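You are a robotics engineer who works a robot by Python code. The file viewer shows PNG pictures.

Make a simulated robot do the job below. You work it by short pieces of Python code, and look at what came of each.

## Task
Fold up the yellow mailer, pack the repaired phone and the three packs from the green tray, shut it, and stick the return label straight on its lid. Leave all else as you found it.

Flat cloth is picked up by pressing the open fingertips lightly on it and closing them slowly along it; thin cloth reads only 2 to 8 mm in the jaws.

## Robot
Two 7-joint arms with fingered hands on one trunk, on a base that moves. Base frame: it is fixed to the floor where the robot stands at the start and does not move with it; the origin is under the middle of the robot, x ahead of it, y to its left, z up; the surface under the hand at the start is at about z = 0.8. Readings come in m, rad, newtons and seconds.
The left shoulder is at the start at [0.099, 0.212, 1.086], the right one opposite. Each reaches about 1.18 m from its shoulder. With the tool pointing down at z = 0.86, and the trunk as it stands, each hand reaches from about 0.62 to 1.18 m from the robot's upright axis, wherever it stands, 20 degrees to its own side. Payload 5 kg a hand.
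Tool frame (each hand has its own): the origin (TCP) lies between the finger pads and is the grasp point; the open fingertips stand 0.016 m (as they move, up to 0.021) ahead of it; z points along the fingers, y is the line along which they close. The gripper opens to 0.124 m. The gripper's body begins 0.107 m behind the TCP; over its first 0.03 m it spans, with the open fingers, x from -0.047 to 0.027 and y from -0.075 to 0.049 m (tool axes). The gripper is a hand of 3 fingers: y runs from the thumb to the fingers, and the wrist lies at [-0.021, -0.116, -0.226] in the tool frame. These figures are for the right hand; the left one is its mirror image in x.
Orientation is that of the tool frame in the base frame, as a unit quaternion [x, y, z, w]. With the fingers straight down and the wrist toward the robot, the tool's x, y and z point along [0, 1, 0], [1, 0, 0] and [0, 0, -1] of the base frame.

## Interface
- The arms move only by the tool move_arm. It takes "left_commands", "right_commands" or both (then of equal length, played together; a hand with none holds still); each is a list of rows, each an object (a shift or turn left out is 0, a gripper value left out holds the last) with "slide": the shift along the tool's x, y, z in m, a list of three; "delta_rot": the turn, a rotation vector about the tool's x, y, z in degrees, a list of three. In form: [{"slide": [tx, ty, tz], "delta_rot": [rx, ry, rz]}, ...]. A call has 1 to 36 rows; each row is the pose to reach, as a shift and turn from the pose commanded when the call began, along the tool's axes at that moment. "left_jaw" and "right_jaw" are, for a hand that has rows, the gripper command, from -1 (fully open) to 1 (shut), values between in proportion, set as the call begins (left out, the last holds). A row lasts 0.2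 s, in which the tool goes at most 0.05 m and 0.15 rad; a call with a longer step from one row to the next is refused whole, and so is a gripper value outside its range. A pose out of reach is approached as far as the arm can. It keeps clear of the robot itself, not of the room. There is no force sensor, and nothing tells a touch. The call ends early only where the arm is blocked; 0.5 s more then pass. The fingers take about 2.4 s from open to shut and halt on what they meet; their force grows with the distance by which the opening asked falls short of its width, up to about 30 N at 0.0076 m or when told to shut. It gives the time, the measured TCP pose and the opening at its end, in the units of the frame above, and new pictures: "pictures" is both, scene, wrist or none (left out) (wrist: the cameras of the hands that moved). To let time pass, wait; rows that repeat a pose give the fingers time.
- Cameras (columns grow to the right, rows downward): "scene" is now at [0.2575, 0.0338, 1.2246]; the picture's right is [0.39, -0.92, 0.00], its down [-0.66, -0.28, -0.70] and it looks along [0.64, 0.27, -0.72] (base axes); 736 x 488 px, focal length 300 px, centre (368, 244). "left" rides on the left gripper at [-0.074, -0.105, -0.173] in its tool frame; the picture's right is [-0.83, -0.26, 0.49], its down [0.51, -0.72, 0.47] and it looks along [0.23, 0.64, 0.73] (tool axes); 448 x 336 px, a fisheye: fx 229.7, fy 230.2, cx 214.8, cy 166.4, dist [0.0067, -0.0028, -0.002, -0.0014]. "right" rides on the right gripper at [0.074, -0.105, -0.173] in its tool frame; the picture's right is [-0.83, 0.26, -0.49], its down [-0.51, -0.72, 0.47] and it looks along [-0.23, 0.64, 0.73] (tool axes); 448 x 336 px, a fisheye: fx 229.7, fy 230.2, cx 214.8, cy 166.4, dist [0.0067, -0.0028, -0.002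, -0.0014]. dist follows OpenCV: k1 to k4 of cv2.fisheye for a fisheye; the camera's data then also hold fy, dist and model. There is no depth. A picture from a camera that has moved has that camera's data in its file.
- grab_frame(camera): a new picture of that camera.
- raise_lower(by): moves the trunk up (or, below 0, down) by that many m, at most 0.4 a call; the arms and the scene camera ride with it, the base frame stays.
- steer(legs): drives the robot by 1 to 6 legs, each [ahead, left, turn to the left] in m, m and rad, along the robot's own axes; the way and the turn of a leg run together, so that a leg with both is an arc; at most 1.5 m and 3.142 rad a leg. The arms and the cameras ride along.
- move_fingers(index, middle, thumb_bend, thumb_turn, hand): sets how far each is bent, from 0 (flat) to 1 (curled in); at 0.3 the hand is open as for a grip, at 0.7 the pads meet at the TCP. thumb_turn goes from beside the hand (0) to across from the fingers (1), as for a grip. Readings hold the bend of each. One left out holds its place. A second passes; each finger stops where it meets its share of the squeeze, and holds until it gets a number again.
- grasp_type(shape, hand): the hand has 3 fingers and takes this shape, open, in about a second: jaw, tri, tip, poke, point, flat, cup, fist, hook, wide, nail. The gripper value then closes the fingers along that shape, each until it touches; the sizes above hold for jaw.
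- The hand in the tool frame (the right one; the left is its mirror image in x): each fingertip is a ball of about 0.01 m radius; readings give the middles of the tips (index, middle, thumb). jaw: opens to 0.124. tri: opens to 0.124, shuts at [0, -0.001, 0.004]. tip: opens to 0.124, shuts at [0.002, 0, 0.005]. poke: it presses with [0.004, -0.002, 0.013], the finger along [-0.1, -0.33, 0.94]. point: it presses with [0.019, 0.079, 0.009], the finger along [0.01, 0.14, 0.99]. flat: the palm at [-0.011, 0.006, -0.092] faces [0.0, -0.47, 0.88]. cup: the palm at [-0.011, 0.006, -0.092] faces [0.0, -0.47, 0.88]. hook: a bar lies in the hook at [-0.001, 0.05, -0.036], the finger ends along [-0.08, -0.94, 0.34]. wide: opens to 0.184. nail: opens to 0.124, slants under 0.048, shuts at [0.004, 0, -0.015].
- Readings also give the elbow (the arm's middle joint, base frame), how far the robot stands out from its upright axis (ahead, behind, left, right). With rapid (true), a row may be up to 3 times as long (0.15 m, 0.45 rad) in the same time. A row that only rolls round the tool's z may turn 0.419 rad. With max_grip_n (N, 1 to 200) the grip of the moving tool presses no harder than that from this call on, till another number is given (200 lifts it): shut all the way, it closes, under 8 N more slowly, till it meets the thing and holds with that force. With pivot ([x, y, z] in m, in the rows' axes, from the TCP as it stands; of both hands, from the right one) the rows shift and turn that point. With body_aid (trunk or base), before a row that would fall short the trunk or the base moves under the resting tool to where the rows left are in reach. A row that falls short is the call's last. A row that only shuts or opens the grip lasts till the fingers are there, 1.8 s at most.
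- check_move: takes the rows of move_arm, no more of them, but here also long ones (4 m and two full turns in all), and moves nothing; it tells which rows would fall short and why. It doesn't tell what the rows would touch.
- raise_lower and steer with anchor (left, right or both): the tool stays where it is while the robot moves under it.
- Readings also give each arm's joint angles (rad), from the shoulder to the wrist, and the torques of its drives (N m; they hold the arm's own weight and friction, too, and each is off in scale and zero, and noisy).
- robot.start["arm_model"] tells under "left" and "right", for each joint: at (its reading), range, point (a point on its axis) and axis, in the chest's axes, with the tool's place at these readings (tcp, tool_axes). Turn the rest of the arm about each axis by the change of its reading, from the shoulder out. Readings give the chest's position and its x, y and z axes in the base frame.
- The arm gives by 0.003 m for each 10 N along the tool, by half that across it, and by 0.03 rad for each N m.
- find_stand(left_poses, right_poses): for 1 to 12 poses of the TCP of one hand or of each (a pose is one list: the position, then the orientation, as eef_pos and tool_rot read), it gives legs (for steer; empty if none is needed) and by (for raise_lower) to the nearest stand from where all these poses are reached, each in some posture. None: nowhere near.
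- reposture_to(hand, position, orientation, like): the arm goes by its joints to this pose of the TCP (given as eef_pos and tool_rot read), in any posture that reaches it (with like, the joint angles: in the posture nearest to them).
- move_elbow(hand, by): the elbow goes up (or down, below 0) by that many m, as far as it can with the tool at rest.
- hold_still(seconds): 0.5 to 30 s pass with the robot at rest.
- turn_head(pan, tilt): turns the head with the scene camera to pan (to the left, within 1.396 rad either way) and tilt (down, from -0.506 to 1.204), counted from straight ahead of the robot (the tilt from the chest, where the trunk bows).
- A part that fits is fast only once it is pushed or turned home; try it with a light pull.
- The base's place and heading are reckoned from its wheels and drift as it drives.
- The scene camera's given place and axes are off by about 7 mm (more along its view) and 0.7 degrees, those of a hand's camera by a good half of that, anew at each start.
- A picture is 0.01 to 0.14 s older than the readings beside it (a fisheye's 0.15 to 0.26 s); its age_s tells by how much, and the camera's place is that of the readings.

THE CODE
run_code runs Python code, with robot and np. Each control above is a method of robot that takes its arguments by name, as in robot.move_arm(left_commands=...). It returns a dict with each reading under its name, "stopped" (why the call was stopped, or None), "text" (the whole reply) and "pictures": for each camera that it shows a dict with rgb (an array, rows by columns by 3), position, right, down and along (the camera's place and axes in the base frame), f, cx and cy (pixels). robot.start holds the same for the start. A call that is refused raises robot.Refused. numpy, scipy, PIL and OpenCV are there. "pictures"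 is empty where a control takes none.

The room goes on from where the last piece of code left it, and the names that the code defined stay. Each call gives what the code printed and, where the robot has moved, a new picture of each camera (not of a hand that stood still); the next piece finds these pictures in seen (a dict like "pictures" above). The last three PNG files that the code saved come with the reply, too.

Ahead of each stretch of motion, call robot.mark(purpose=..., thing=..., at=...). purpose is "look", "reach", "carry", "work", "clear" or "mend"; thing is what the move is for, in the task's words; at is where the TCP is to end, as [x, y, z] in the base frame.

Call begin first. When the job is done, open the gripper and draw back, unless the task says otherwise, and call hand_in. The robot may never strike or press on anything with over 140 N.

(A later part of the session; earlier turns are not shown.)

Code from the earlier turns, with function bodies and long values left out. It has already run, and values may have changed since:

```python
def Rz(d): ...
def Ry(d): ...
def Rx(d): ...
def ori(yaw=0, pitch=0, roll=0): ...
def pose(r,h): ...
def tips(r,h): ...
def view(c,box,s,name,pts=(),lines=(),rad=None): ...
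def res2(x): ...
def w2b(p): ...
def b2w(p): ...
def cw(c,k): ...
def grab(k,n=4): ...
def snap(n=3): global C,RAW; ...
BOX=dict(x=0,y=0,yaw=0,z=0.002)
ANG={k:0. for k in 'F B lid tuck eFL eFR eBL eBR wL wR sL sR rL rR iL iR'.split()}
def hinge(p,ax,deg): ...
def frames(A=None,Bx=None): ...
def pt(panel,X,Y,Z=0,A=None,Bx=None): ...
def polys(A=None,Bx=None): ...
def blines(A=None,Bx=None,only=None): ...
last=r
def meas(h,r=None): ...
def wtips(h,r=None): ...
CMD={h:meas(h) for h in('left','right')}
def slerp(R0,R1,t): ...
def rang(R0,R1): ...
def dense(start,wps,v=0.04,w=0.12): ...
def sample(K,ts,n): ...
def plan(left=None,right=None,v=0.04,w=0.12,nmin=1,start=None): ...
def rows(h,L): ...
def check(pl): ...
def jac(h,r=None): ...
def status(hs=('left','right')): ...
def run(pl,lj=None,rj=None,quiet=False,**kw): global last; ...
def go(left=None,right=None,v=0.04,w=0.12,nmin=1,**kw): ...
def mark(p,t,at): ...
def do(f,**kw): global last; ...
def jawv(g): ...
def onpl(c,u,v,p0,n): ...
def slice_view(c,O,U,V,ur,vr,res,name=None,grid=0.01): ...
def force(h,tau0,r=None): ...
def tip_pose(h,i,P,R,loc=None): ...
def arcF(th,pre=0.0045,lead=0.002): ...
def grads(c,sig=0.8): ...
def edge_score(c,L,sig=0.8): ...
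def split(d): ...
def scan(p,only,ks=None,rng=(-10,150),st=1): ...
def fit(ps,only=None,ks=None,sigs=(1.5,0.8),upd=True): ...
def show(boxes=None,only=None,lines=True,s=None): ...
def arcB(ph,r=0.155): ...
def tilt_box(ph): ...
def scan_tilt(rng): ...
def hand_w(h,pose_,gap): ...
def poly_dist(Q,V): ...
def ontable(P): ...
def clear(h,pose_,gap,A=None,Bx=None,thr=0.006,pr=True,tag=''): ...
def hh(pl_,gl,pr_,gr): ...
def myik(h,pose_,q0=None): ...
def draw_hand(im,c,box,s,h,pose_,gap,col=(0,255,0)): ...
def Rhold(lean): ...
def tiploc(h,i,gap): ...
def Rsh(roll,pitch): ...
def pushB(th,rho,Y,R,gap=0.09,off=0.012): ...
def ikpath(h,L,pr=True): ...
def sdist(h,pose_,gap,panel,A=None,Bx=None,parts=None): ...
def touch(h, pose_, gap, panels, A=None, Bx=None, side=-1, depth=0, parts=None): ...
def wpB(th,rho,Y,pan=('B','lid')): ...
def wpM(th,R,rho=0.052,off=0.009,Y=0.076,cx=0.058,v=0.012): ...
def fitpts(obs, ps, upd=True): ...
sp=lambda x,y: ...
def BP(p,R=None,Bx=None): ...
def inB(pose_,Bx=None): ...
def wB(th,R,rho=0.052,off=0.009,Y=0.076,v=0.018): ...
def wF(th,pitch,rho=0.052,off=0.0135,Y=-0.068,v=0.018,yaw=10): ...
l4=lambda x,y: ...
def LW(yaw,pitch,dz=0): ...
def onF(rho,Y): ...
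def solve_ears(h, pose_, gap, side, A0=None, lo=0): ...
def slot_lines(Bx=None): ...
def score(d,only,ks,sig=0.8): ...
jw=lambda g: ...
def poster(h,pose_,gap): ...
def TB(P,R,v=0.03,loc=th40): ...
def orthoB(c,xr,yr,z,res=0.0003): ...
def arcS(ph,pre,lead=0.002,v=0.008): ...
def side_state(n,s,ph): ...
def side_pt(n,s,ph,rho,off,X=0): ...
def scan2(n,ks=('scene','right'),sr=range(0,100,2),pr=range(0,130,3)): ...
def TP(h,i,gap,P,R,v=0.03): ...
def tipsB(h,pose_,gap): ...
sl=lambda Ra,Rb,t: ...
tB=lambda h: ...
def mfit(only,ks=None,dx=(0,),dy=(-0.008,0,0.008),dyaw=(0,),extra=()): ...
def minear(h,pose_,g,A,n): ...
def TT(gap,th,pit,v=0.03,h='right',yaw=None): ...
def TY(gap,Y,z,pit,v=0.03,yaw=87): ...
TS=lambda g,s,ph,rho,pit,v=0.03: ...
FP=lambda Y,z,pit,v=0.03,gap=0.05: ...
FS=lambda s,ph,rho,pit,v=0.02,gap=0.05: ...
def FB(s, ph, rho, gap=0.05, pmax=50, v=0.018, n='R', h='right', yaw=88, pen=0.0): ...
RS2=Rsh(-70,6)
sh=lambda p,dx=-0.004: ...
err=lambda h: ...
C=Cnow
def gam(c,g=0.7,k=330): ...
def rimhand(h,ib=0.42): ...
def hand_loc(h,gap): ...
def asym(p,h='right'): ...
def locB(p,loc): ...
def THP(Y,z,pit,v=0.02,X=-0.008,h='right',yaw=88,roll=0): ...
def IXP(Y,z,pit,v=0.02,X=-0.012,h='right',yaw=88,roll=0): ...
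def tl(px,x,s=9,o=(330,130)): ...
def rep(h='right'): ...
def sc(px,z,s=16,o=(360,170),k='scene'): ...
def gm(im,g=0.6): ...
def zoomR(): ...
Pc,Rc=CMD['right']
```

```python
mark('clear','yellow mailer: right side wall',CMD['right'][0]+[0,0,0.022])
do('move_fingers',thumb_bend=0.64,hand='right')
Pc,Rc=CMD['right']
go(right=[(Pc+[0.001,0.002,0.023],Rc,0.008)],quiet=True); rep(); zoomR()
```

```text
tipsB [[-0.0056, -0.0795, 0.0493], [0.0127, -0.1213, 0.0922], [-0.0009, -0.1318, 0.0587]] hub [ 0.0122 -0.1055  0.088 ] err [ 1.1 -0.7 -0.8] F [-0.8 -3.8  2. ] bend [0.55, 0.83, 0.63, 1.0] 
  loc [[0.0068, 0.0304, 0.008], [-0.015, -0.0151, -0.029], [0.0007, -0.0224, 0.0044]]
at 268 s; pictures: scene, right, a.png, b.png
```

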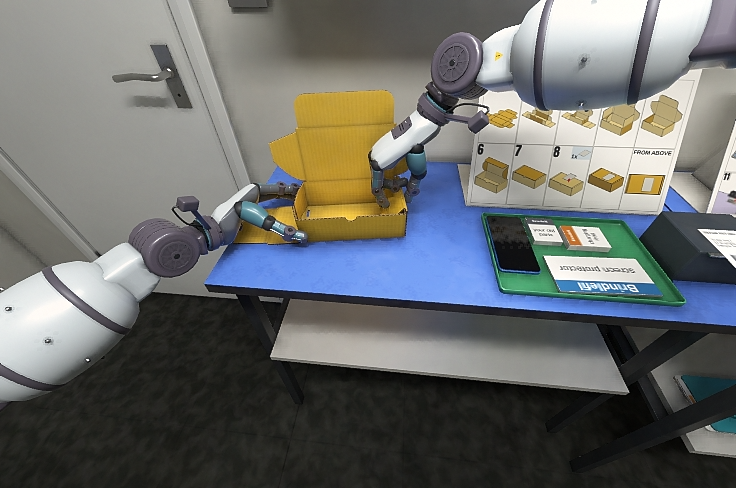

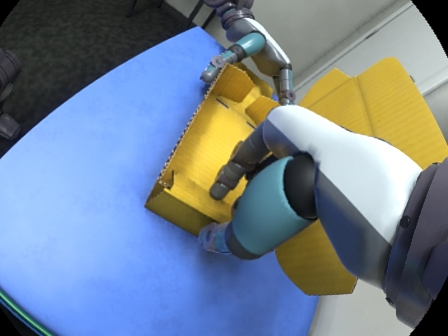

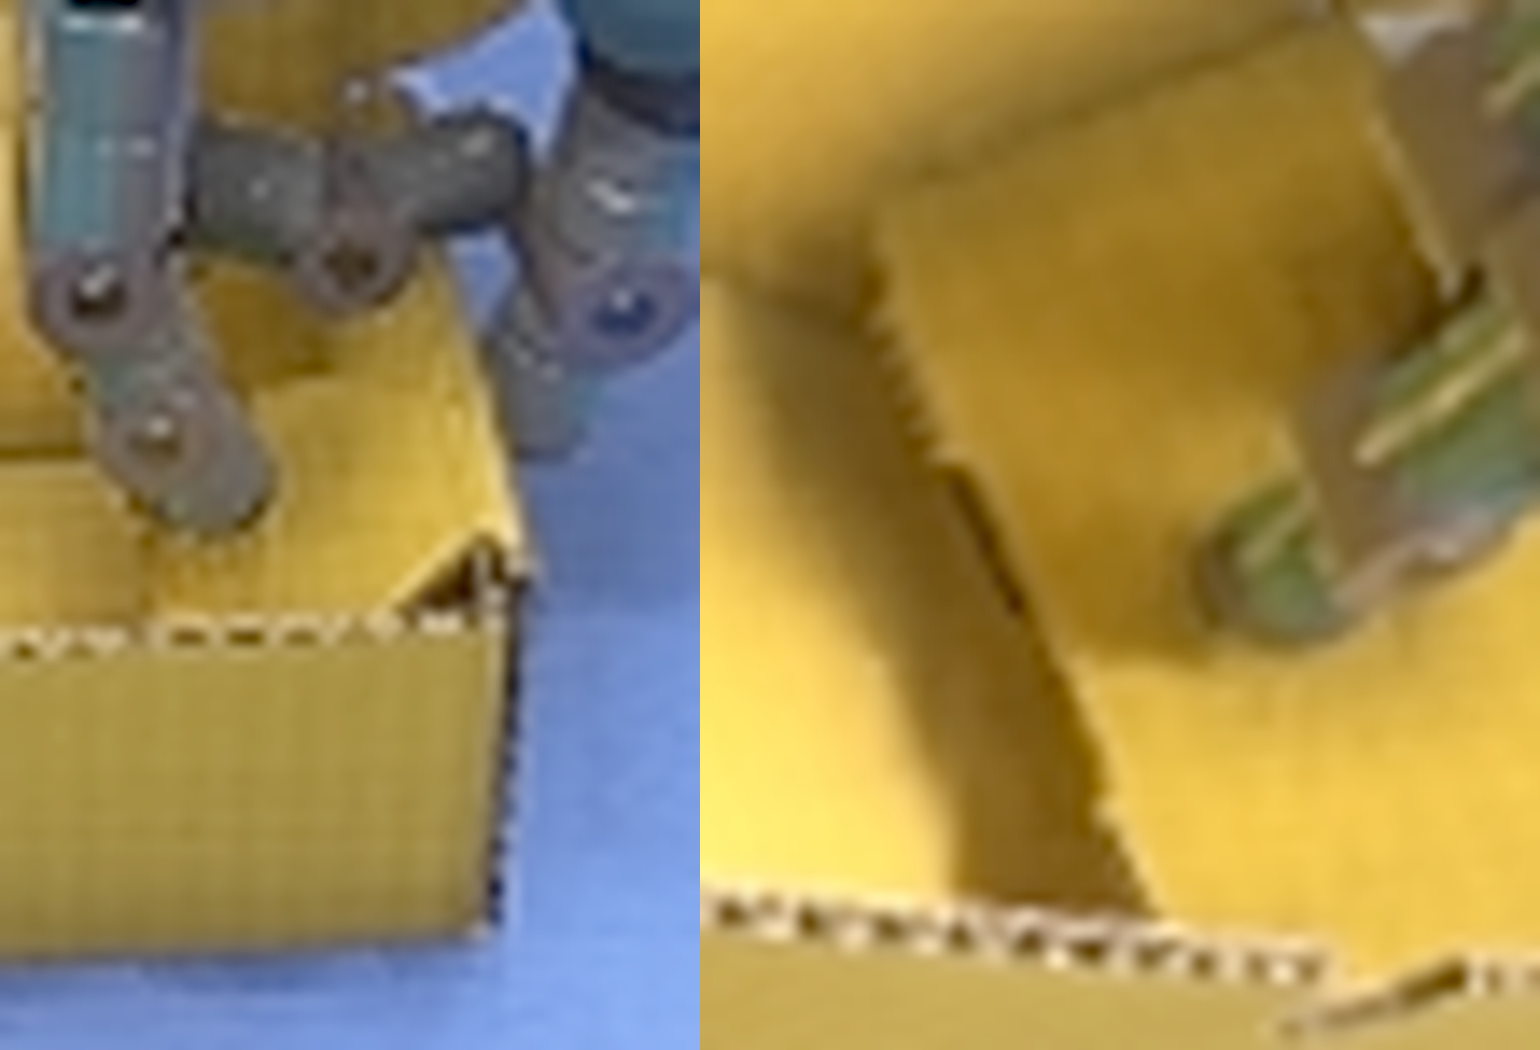

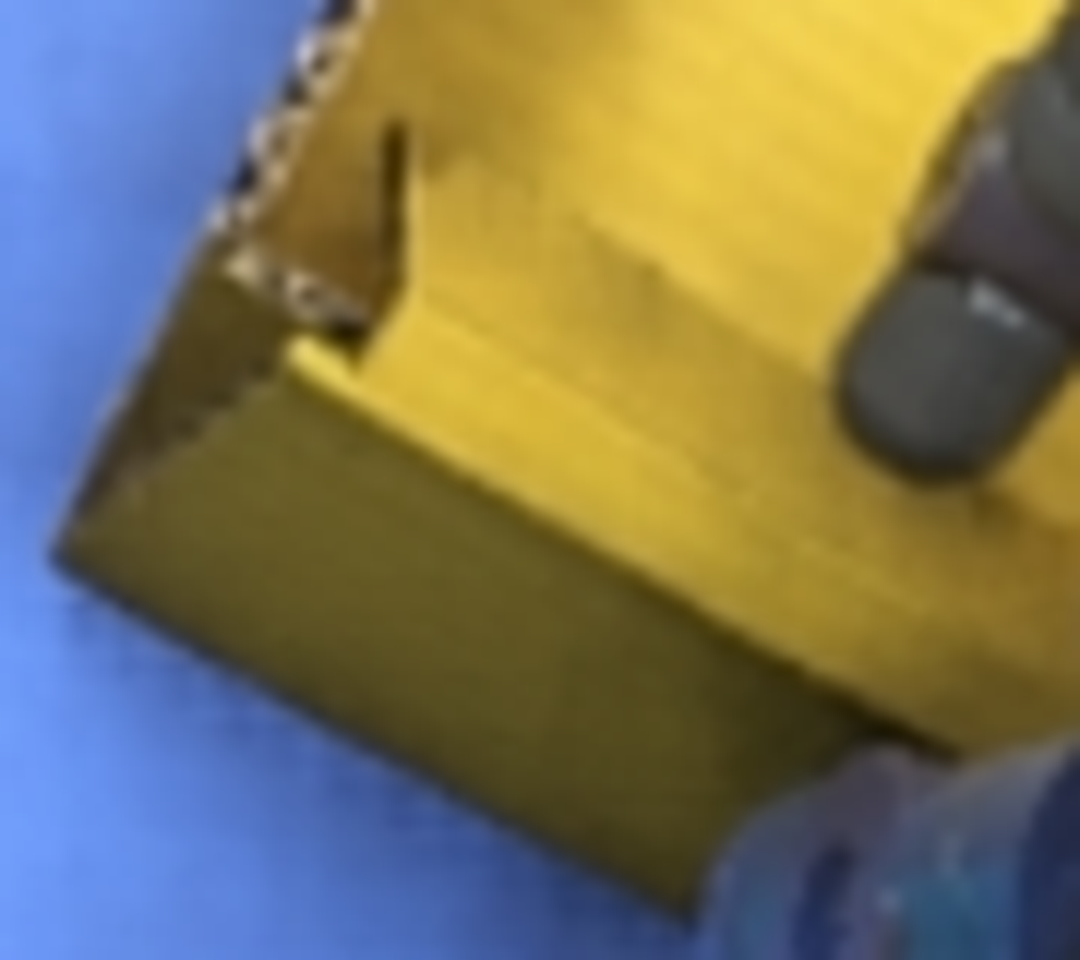

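```python
snap(5); status()
# fully curled middle finger, from the earlier scene picture
Pq=np.array([0.0259,-0.1046,0.0613]); Rq=Rz(0.35)@ori(88,-3,-4)
for nm,px,x in [('DIP',(770,398),-0.004),('PIP',(668,440),-0.008),('PIPface',(660,432),-0.004),('link low',(720,428),-0.014),('tip',(775,325),-0.012)]:
    uv=np.array(px)/6+[270,110]; Q=onpl(C['scene'],uv[0],uv[1],Pq+Rq[:,0]*x,Rq[:,0]); print(nm,((Q-Pq)@Rq).round(4))
ANG.update(F=82,B=90,sR=88,rR=60,iR=88); BOX.update(y=-0.012)
print(fit(['x','y','yaw','F','B'],['base','F','B','lid','wL','tuck'],sigs=(1.2,0.8)))
print(fit(['sR','rR','iR'],['sR','rR','iR'],sigs=(0.8,)))
print(tB('left'))
show(only=['base','F','B','sR','rR','iR'],boxes={'scene':(240,150,440,260),'left':(170,130,380,320),'right':(120,40,320,240)})
```

```text
left tcp [0.0369 0.0949 0.0343] err mm [ 0.6 -0.5 -1.7] rot err deg [-0.3  0.2  0.1] gap 0.1246 bend [0.33, 0.34, 0.2, 0.97]
   tips [[0.105, 0.0955, 0.0425], [0.1016, 0.1027, 0.0207], [-0.0414, 0.0865, 0.0329]] q [ 1.25  0.91 -0.78  1.9   1.19 -0.39  1.2 ] tau [23.43, 17.18, 19.67, 13.43, 0.03, 1.87, 0.28] elbow [-0.45  0.56  0.05]
right tcp [ 0.0278 -0.1135  0.0608] err mm [ 1.1 -0.7 -0.8] rot err deg [ 0.1 -0.   0. ] gap 0.0378 bend [0.55, 0.83, 0.63, 1.0]
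   tips [[0.0226, -0.084, 0.0493], [0.0403, -0.1259, 0.0922], [0.0266, -0.1362, 0.0587]] q [ 2.58  0.7  -2.1   1.65 -0.91  0.85  2.23] tau [42.37, -3.26, 18.34, -4.58, 0.97, -0.77, 0.02] elbow [-0.28 -0.5   0.41]
DIP [-0.004  -0.008  -0.0521]
PIP [-0.008   0.0257 -0.0355]
PIPface [-0.004   0.0285 -0.0422]
link low [-0.014   0.0076 -0.034 ]
tip [-0.012  -0.0103 -0.0744]
{'x': 0.0312, 'y': -0.015, 'yaw': -1.1775, 'F': 84.8524, 'B': 89.7553}
{'sR': 89.609, 'rR': 51.9942, 'iR': 88.6445}
[[ 0.0716  0.112   0.0425]
 [ 0.068   0.1191  0.0207]
 [-0.0746  0.1     0.0329]]
at 268 s; pictures: a.png, b.png, c.png
```

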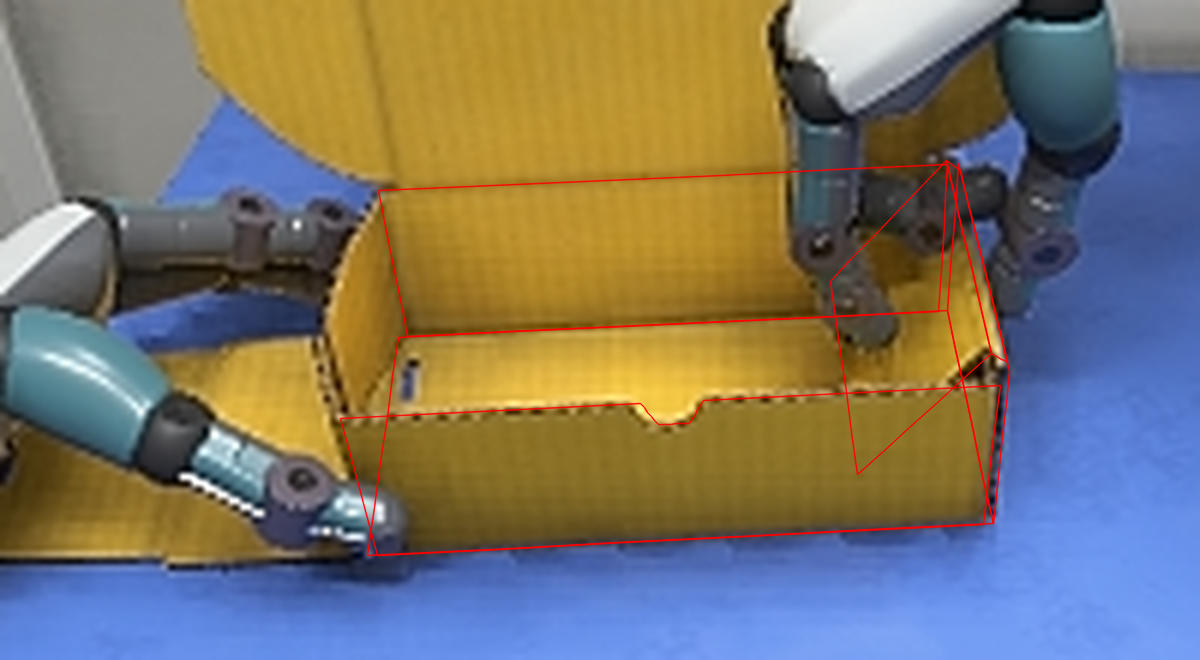

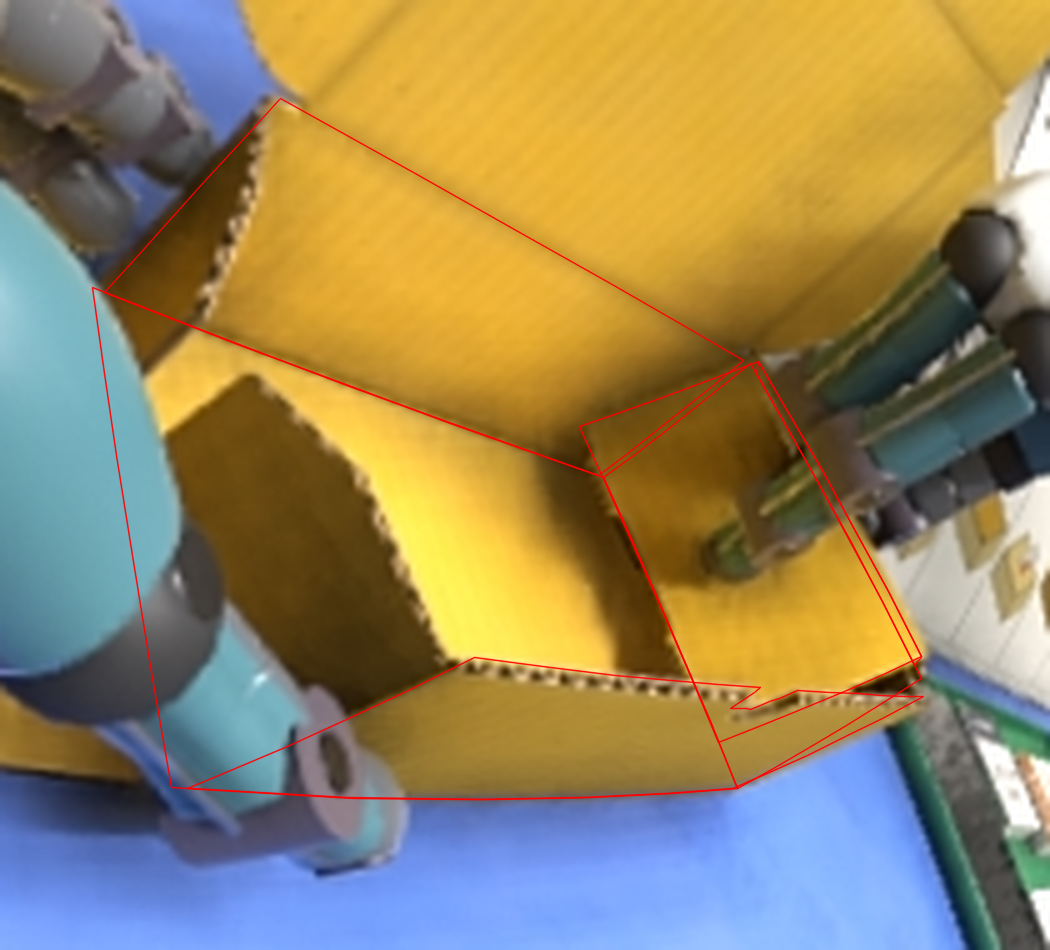

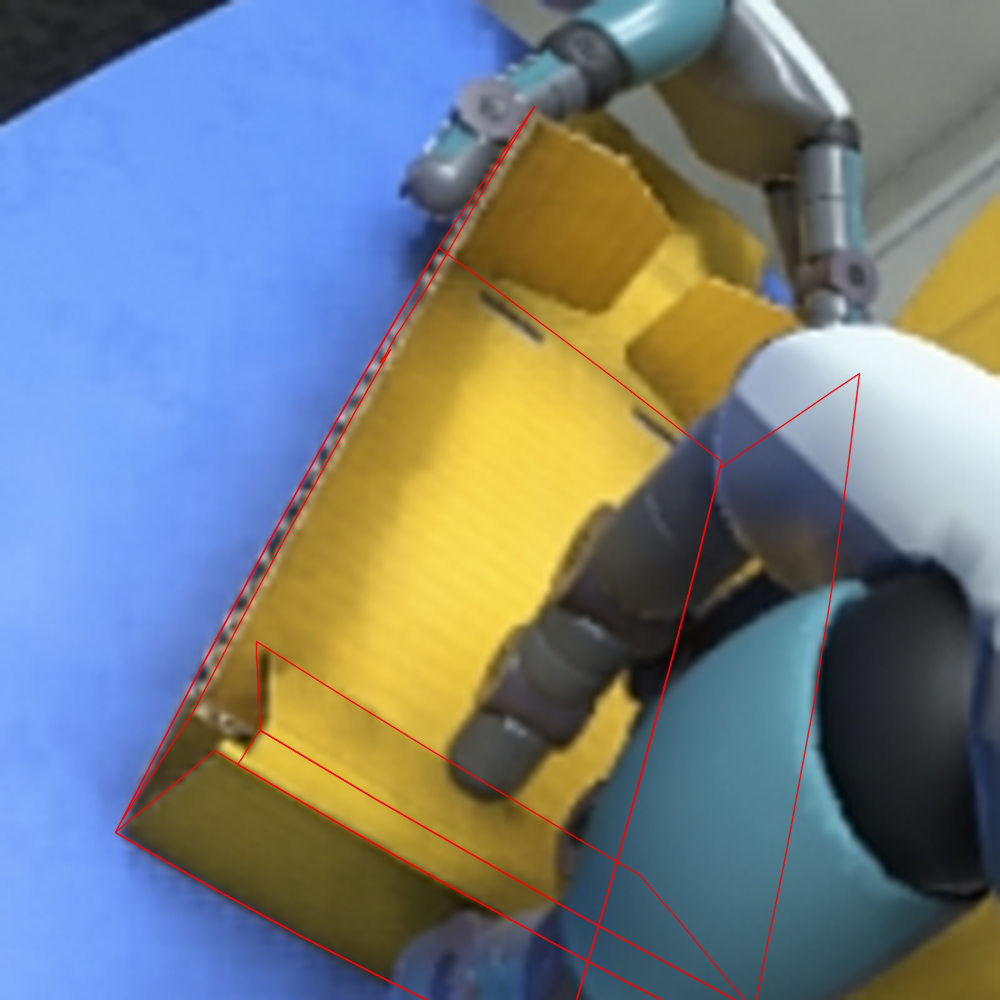

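```python
BOX.update(y=-0.0142)
print(inB(meas('left'))[0])
pL=(*BP([0.0065,0.096,0.036],RS2),0.012)
clear('left',pL,0.128,dict(F=90,B=90))
mark('mend','yellow mailer: front and back walls',pL[0])
go(left=[CMD['left']],lj=jw(0.148),nmin=2,quiet=True,max_grip_n=8)
go(left=[pL],quiet=True)
go(left=[pL],lj=jw(0.126),nmin=3,quiet=True)
do('move_fingers',middle=1.0,hand='right'); status(); print(tB('left')); rep()
snap(3); print(fit(['x','y','yaw','F','B'],['base','F','B','lid','wL','tuck'],sigs=(1.2,0.8)))
show(lines=False,boxes={'scene':(330,130,450,250),'left':(170,130,380,320),'right':(120,40,320,240)})
```

```text
[0.0034 0.1092 0.0343]
 left ['th3-F(out) -9', 'ix3-B(out) 2', 'th3-eFL(in) -6', 'ix3-eBL(out) 2']
left tcp [0.0406 0.0811 0.0361] err mm [ 0.9 -0.5  0.1] rot err deg [-0.3 -0.   0.3] gap 0.1295 bend [0.3, 0.31, 0.38, 0.97]
   tips [[0.1135, 0.0803, 0.045], [0.1109, 0.087, 0.0229], [-0.0324, 0.0746, 0.0338]] q [ 1.28  0.89 -0.81  1.88  1.25 -0.39  1.13] tau [22.85, 14.15, 17.71, 14.39, 0.18, 1.45, -0.06] elbow [-0.44  0.56  0.05]
right tcp [ 0.0276 -0.1124  0.0613] err mm [ 1.   0.5 -0.3] rot err deg [-0.  -0.  -0.2] gap 0.0304 bend [0.57, 0.84, 0.66, 1.0]
   tips [[0.0212, -0.0848, 0.0506], [0.0393, -0.1279, 0.0928], [0.0249, -0.129, 0.0592]] q [ 2.58  0.7  -2.1   1.65 -0.91  0.85  2.23] tau [41.43, -4.74, 17.68, -3.68, 1.25, -0.81, 0.08] elbow [-0.28 -0.5   0.41]
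[[ 0.0804  0.0961  0.045 ]
 [ 0.0776  0.1028  0.0229]
 [-0.0654  0.0875  0.0338]]
tipsB [[-0.0085, -0.0708, 0.0506], [0.0104, -0.1135, 0.0928], [-0.004, -0.1149, 0.0592]] hub [ 0.0106 -0.0946  0.0885] err [ 1.   0.5 -0.3] F [-1.4 -2.   0.2] bend [0.57, 0.84, 0.66, 1.0] 
  loc [[0.008, 0.0283, 0.0072], [-0.0143, -0.0183, -0.0288], [0.0024, -0.0164, 0.0037]]
{'x': 0.0308, 'y': -0.0115, 'yaw': -3.8521, 'F': 87.0339, 'B': 90.7012}
at 273 s; pictures: scene, left, a.png, b.png, c.png
```

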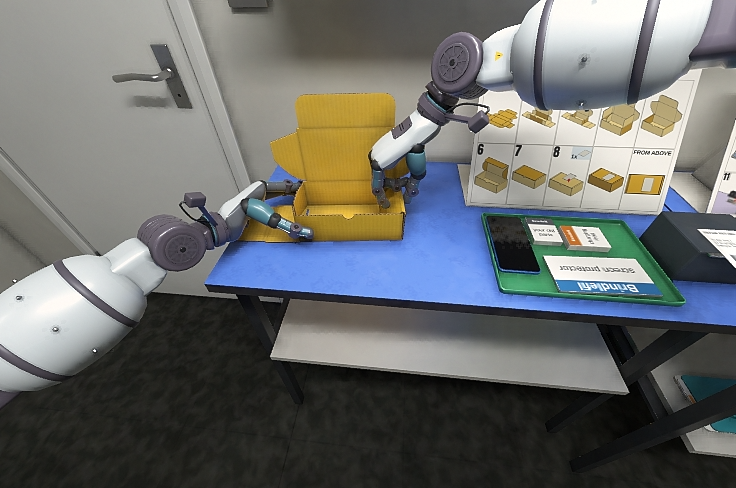

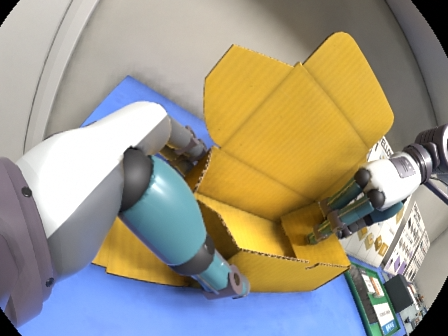

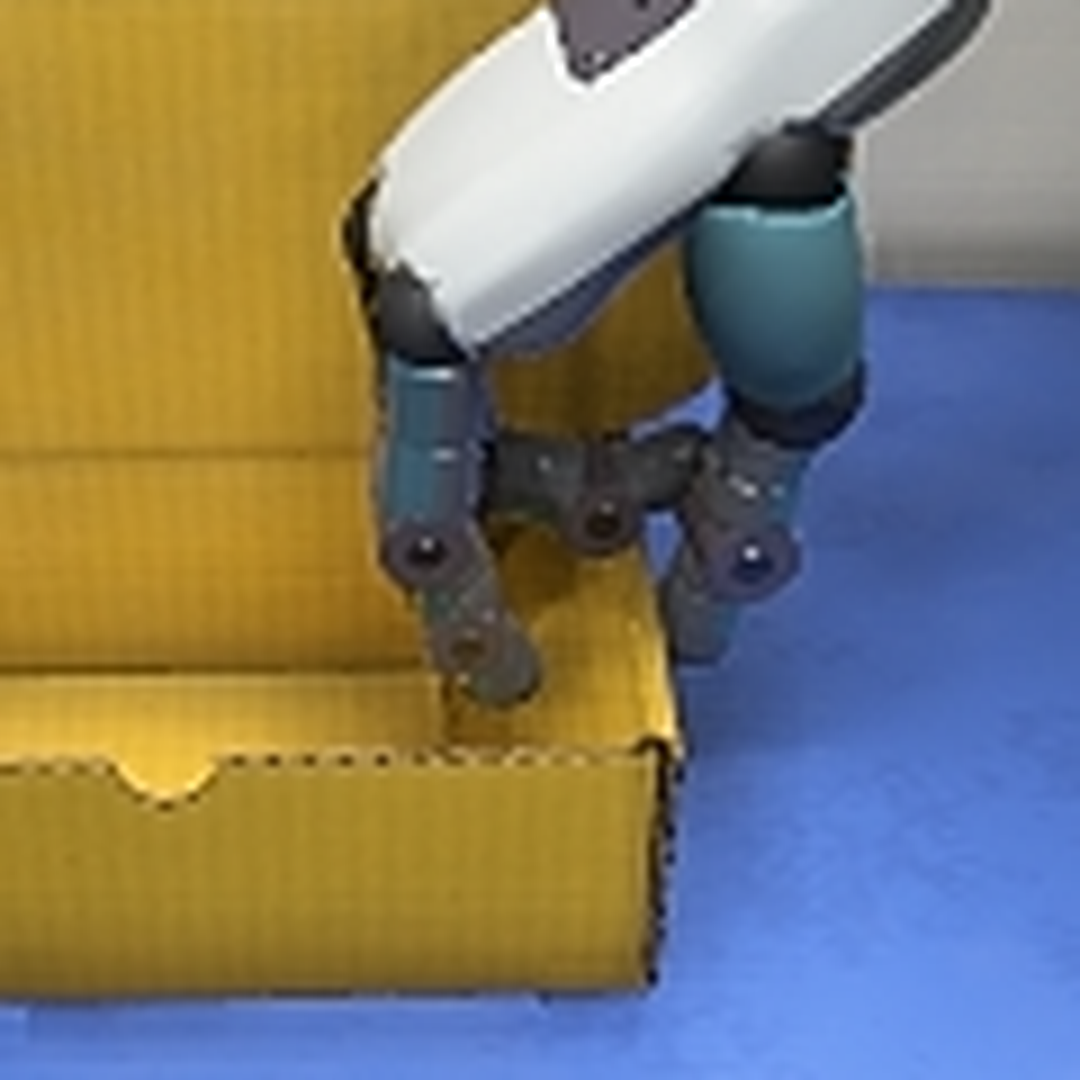

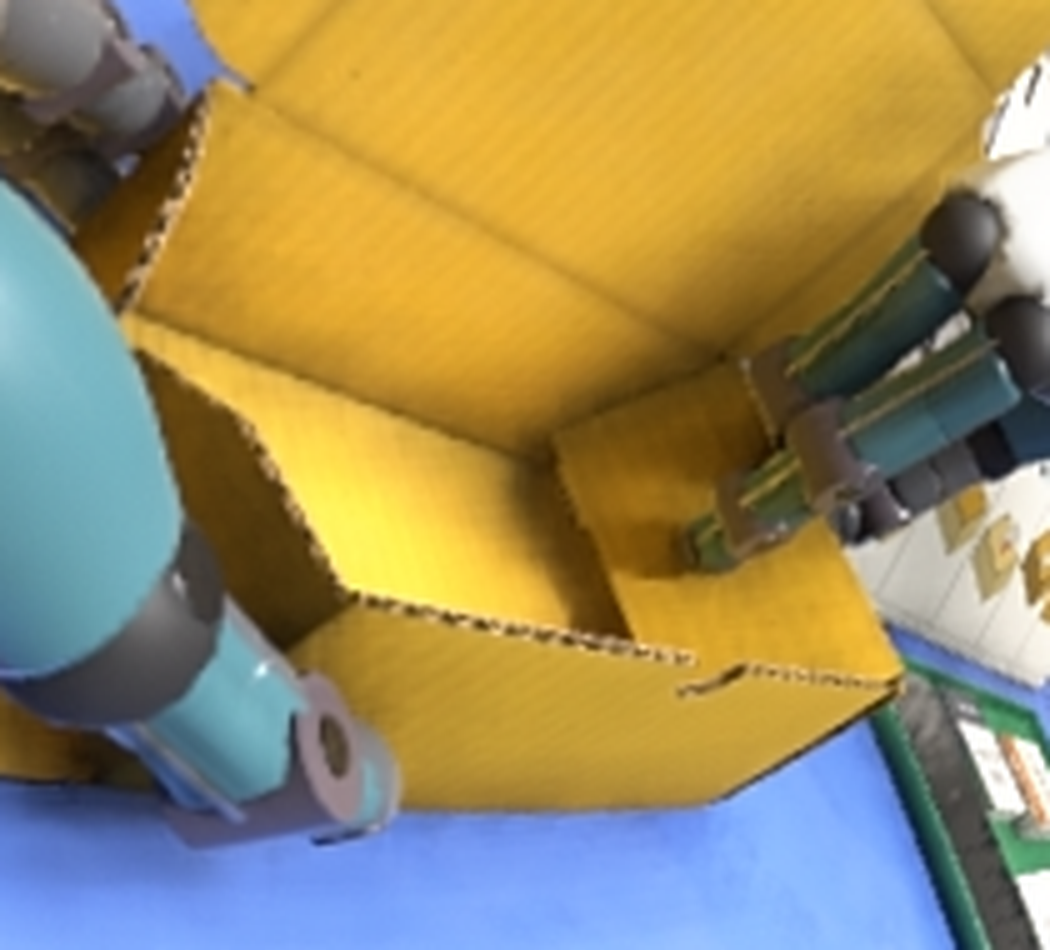

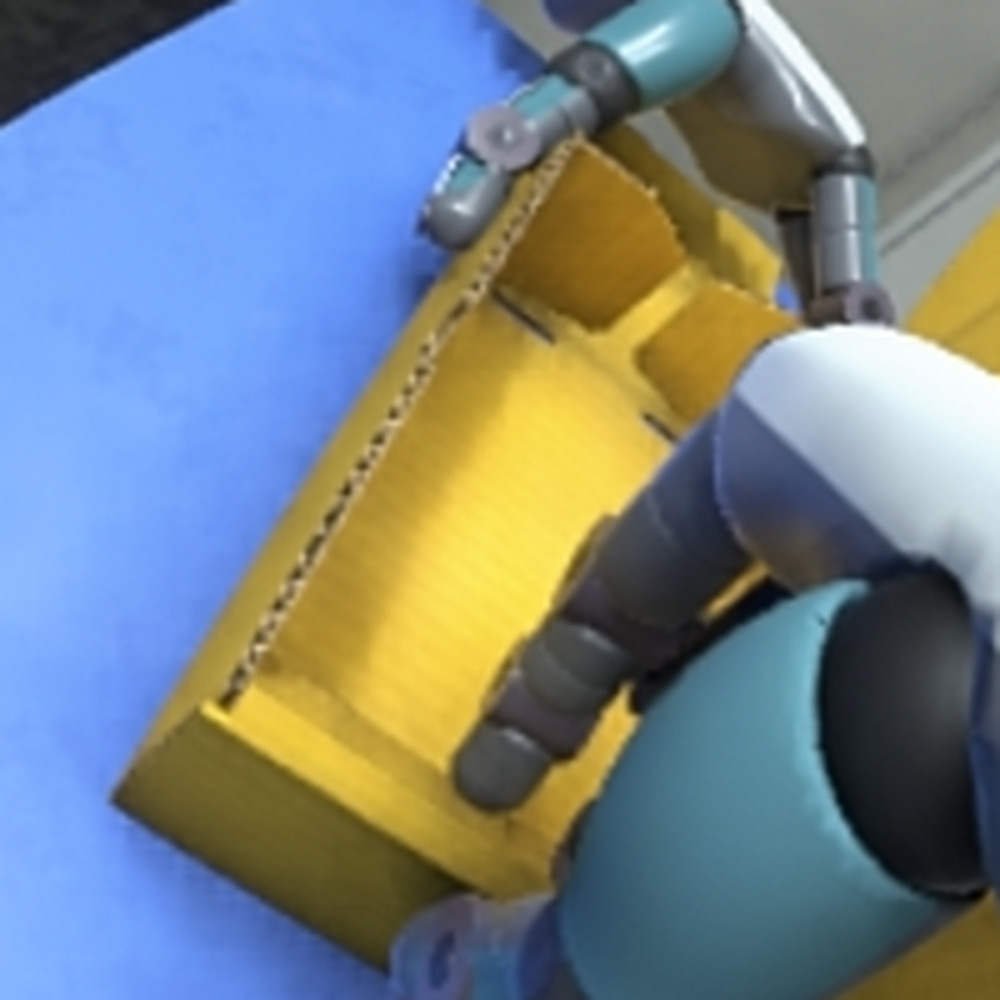

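```python
do('move_fingers',thumb_bend=0.60,hand='right'); rep()
do('move_fingers',middle=1.0,hand='right'); rep()
do('hold_still',seconds=0.5); rep(); print(tB('left'),last['left_bend'])
snap(3); show(lines=False,boxes={'scene':(330,130,450,250),'left':(170,130,380,320),'right':(120,40,320,240)})
```

```text
tipsB [[-0.0036, -0.0735, 0.0507], [0.0169, -0.1144, 0.0939], [0.0038, -0.1275, 0.0612]] hub [ 0.0167 -0.0964  0.0886] err [ 2.1  0.7 -0.2] F [-1.  -5.3  1.8] bend [0.56, 0.84, 0.59, 1.0] 
  loc [[0.008, 0.0283, 0.0072], [-0.014, -0.0175, -0.0299], [0.0018, -0.0267, 0.0029]]
tipsB [[-0.0021, -0.076, 0.0522], [0.0147, -0.1143, 0.1202], [0.0038, -0.1275, 0.0611]] hub [ 0.0167 -0.0964  0.0885] err [ 2.1  0.7 -0.3] F [-0.7 -5.4  1.4] bend [0.58, 0.94, 0.59, 1.0] 
  loc [[0.0065, 0.0256, 0.006], [-0.0136, -0.0201, -0.0563], [0.0018, -0.0267, 0.0029]]
tipsB [[-0.0038, -0.0694, 0.0491], [0.0154, -0.11, 0.1257], [0.0039, -0.1279, 0.0611]] hub [ 0.0167 -0.0968  0.0885] err [ 2.1  0.2 -0.3] F [-0.3 -3.8  0.7] bend [0.53, 0.96, 0.59, 1.0] 
  loc [[0.0082, 0.033, 0.0082], [-0.0148, -0.016, -0.0622], [0.0018, -0.0267, 0.0029]]
[[ 0.0756  0.0969  0.0444]
 [ 0.0722  0.1043  0.0223]
 [-0.0684  0.082   0.0321]] [0.3, 0.32, 0.38, 0.97]
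at 276 s; pictures: scene, right, a.png, b.png, c.png
```

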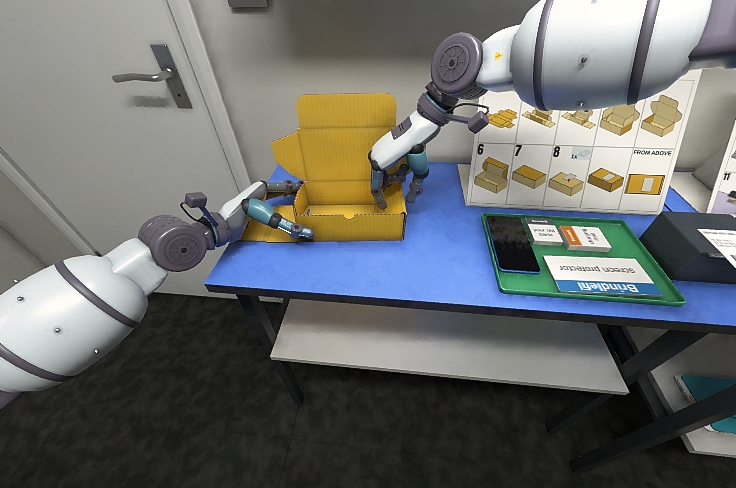

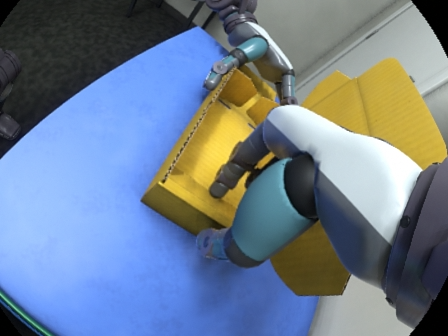

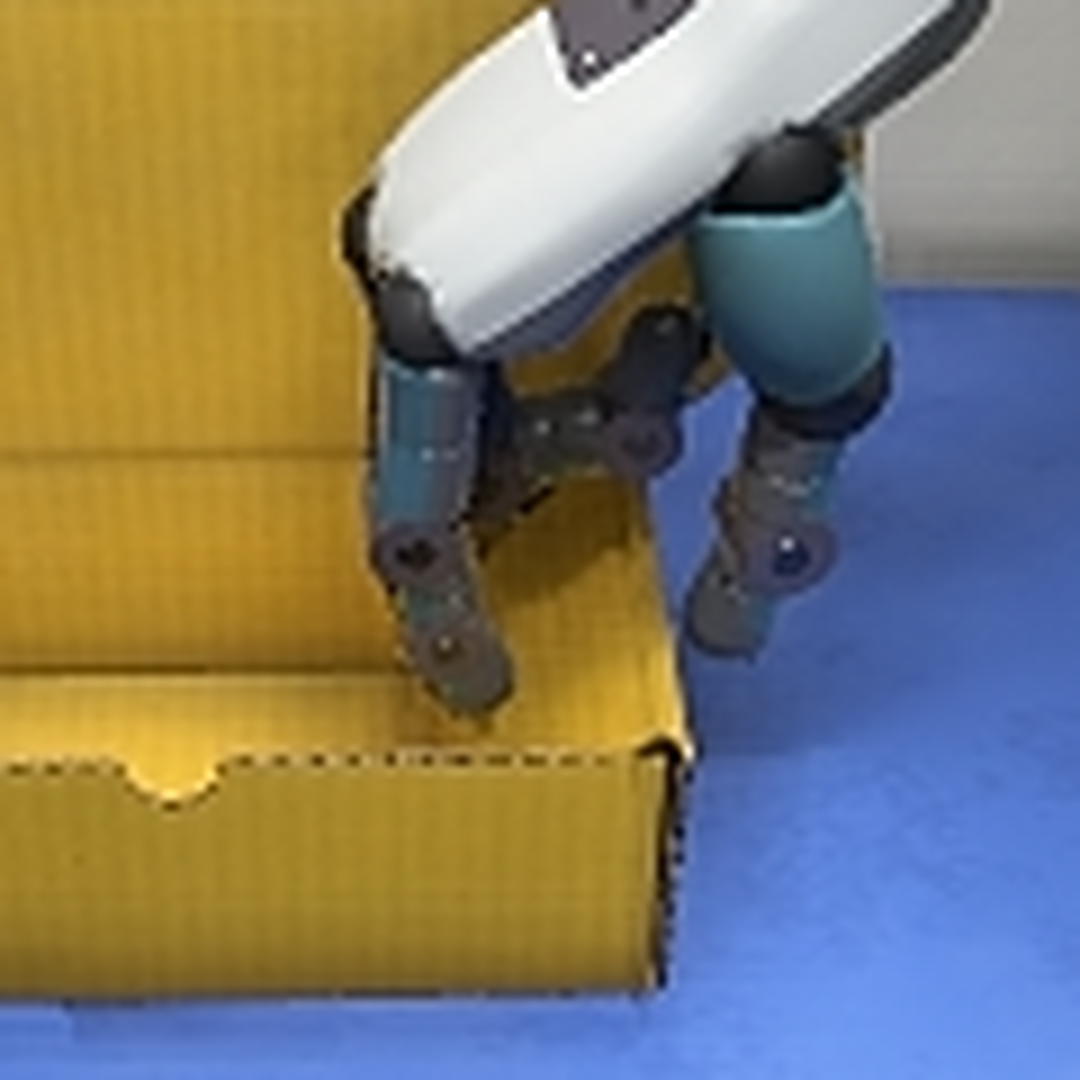

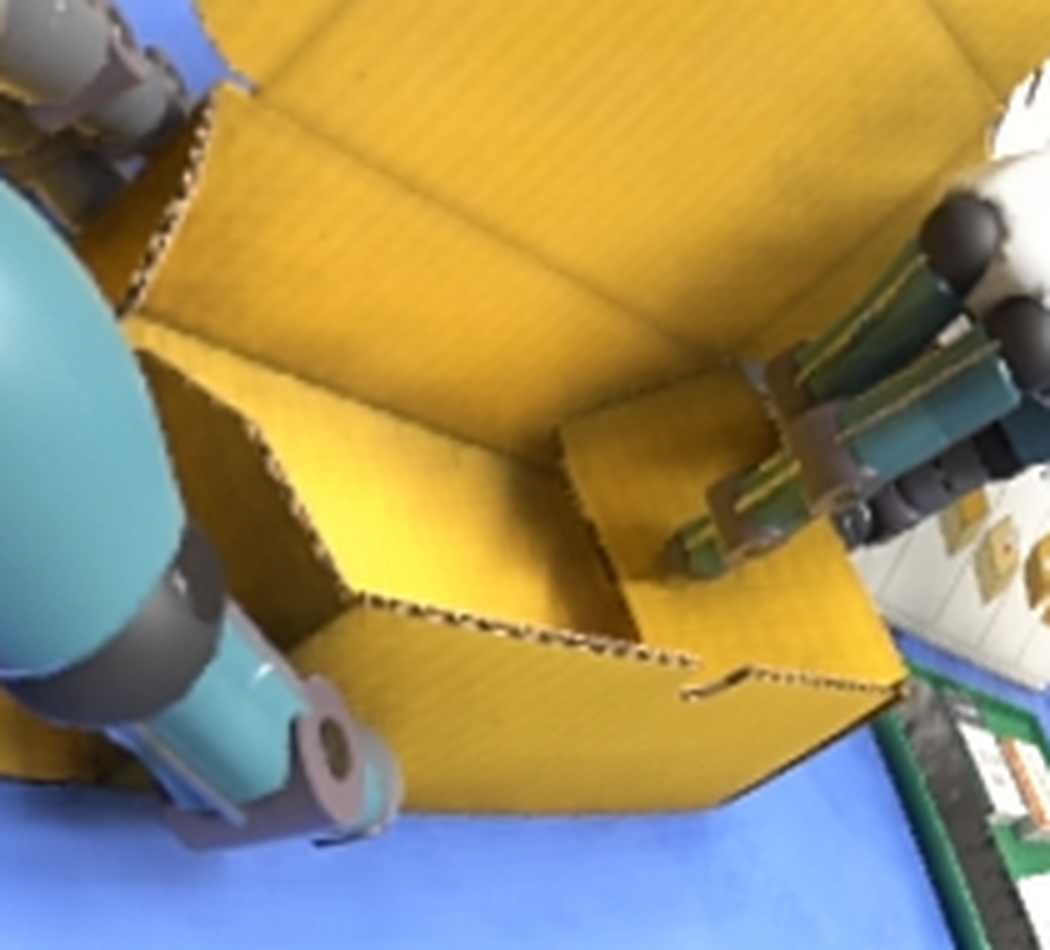

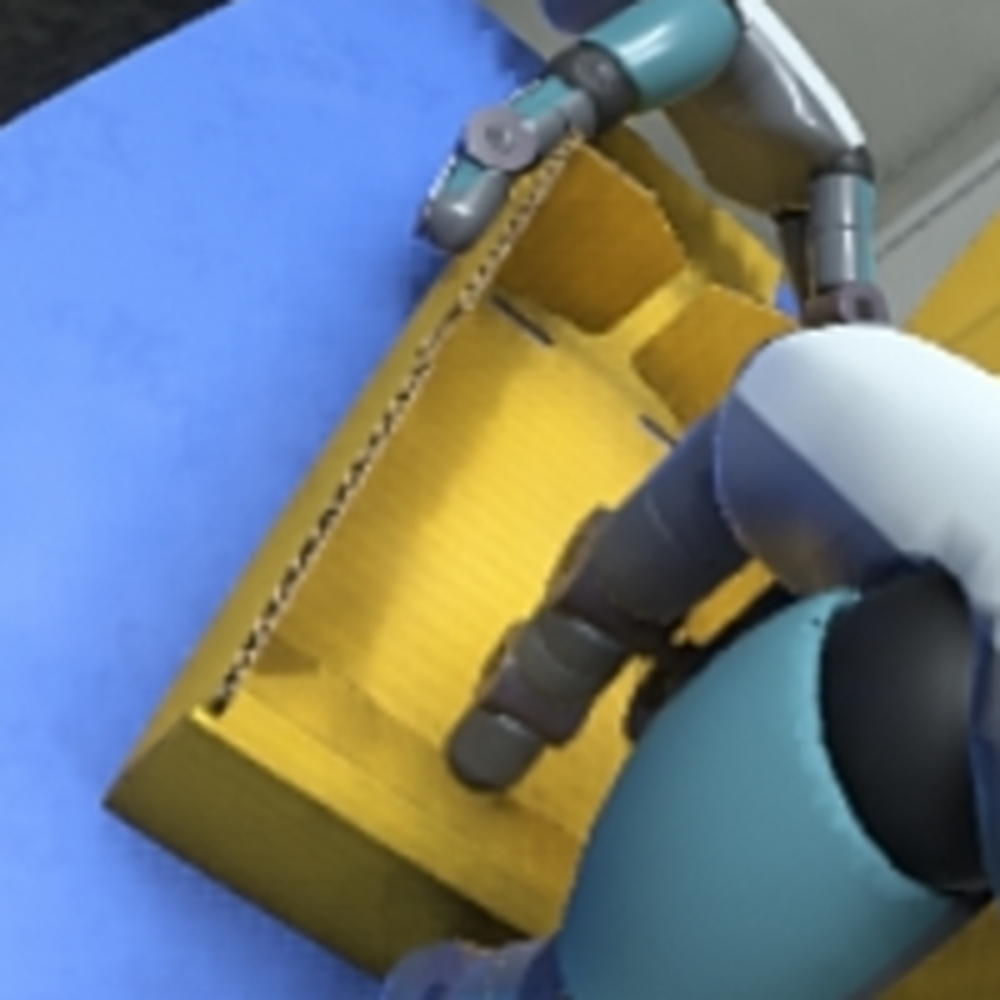

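```python
P,R=meas('right')
for nm,px,x in [('mdDIP',(645,440),-0.004),('mdtip',(670,345),-0.015),('PIP',(505,485),-0.007),('link c',(565,440),-0.015),('linklow',(575,478),-0.015),('ixtip',(475,675),0.008),('thtip',(727,618),0.002)]:
    print(nm,tl(px,x))
print(mfit(['base','F','B','lid','wL','tuck'],dy=(-0.003,0.0),extra=('F','B')))
print(fit(['sR','rR','iR'],['sR','rR','iR'],sigs=(0.8,)))
print(tB('left'),tB('right'))
view(C['scene'],(280,160,430,260),10,'a.png',lines=blines(only=['base','F','B','sR','rR','iR'])+slot_lines())
```

```text
mdDIP [-0.004  -0.0096 -0.0431]
mdtip [-0.015  -0.017  -0.0594]
PIP [-0.007   0.0221 -0.0332]
link c [-0.015   0.0074 -0.0375]
linklow [-0.015   0.0057 -0.0265]
ixtip [0.008  0.0335 0.009 ]
thtip [ 0.002  -0.0265  0.0062]
[(769.2, {'x': 0.0301, 'y': -0.0141, 'yaw': -3.9853, 'F': 86.805, 'B': 90.3529}), (755.5, {'x': 0.0301, 'y': -0.0109, 'yaw': -3.9184, 'F': 87.0278, 'B': 90.5419})]
{'sR': 88.6909, 'rR': 50.6152, 'iR': 89.6052}
[[ 0.0759  0.0998  0.0444]
 [ 0.0725  0.1071  0.0223]
 [-0.068   0.0844  0.0321]] [[-0.0031 -0.0667  0.0491]
 [ 0.0162 -0.1074  0.1257]
 [ 0.0047 -0.1253  0.0611]]
at 276 s; pictures: a.png
```

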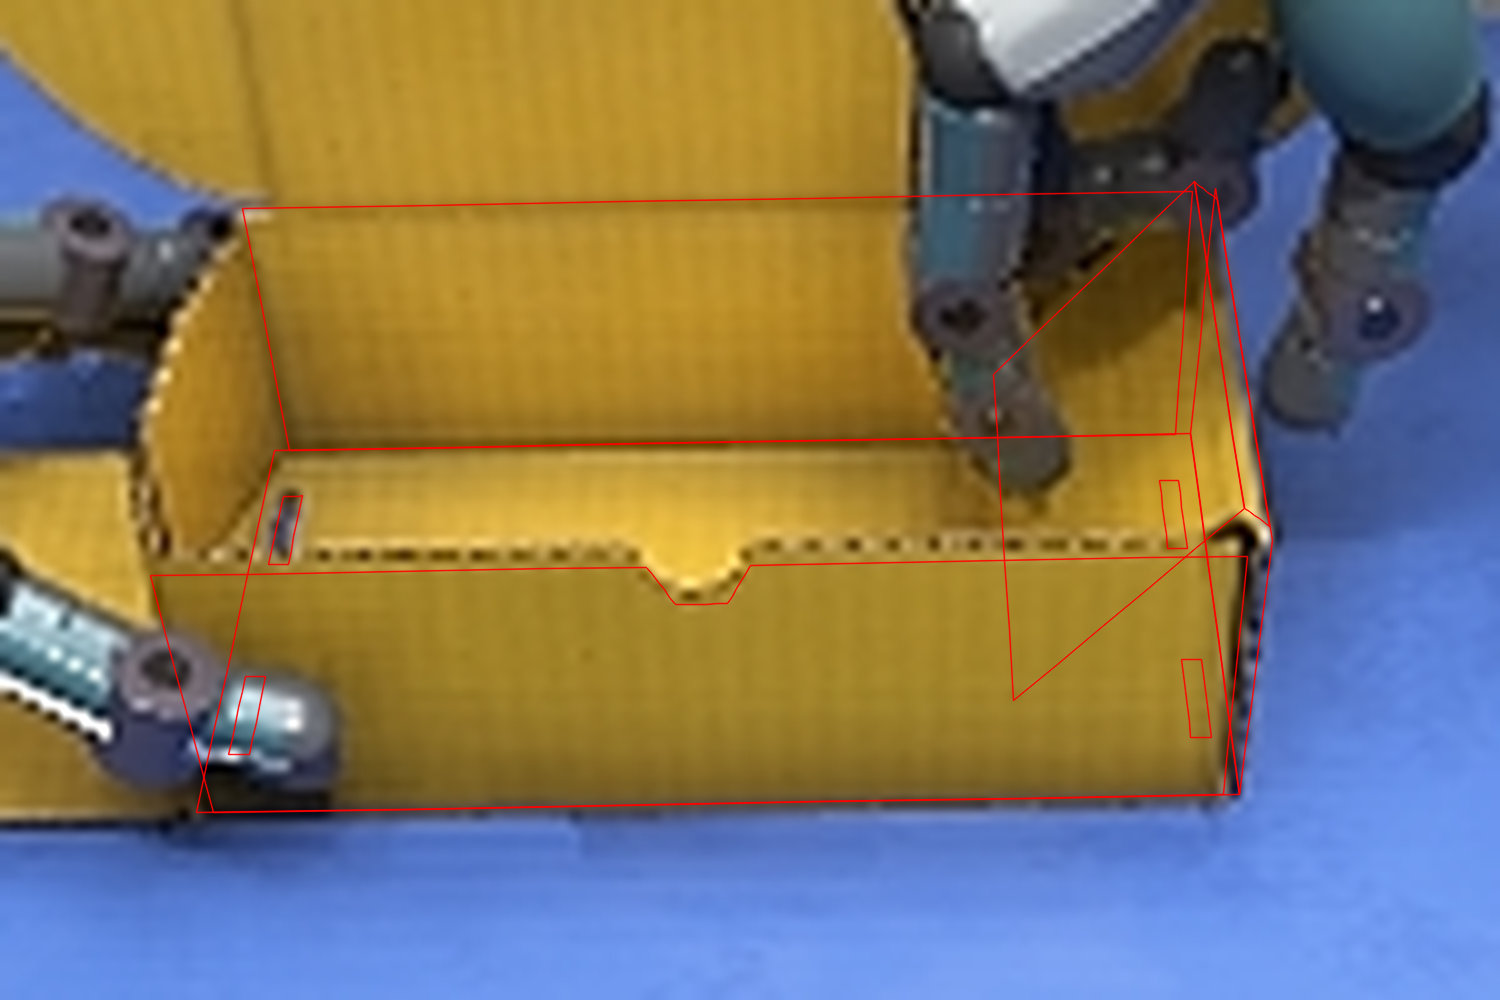

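```python
BOX.update(x=0.029,y=-0.0135,yaw=-4); ANG.update(F=92.5)
TH=np.array([0.001,-0.0115,0.004]); HUB=np.array([-0.015,0.009,-0.027])
p=THP(-0.1175,0.0455,4,0.008,X=-0.002,roll=-3); print(locB(p,HUB),inB(p[:2])[0],inB(CMD['right'])[0])
mark('mend','yellow mailer: right inner wall tabs',p[0])
go(right=[p],w=0.06,quiet=True,max_grip_n=28); tau0=last['right_joint torques']; rep()
do('move_fingers',thumb_bend=0.695,index=0.70,middle=1.0,hand='right'); do('hold_still',seconds=1.0); rep(); zoomR()
```

```text
[ 0.013  -0.0998  0.0786] [-0.0008 -0.1063  0.0503] [ 0.0046 -0.0993  0.0616]
tipsB [[-0.0042, -0.0714, 0.0448], [0.01, -0.1214, 0.1185], [-0.0022, -0.1332, 0.0451]] hub [ 0.0141 -0.1004  0.0784] err [ 1.2 -0.6 -0.3] F [0. 0. 0.] bend [0.51, 1.0, 0.59, 1.0] 
  loc [[0.0064, 0.0348, 0.0073], [-0.0142, -0.0093, -0.0686], [0.0018, -0.0267, 0.0029]]
tipsB [[-0.0091, -0.0813, 0.0419], [0.0098, -0.1209, 0.1182], [0.0004, -0.116, 0.0466]] hub [ 0.0138 -0.0998  0.0781] err [ 1.  -0.1 -0.6] F [1.4 3.2 0.1] bend [0.57, 1.0, 0.67, 1.0] 
  loc [[0.0107, 0.0241, 0.0089], [-0.0142, -0.0093, -0.0686], [-0.0004, -0.0098, 0.0024]]
at 280 s; pictures: scene, right, a.png, b.png
```

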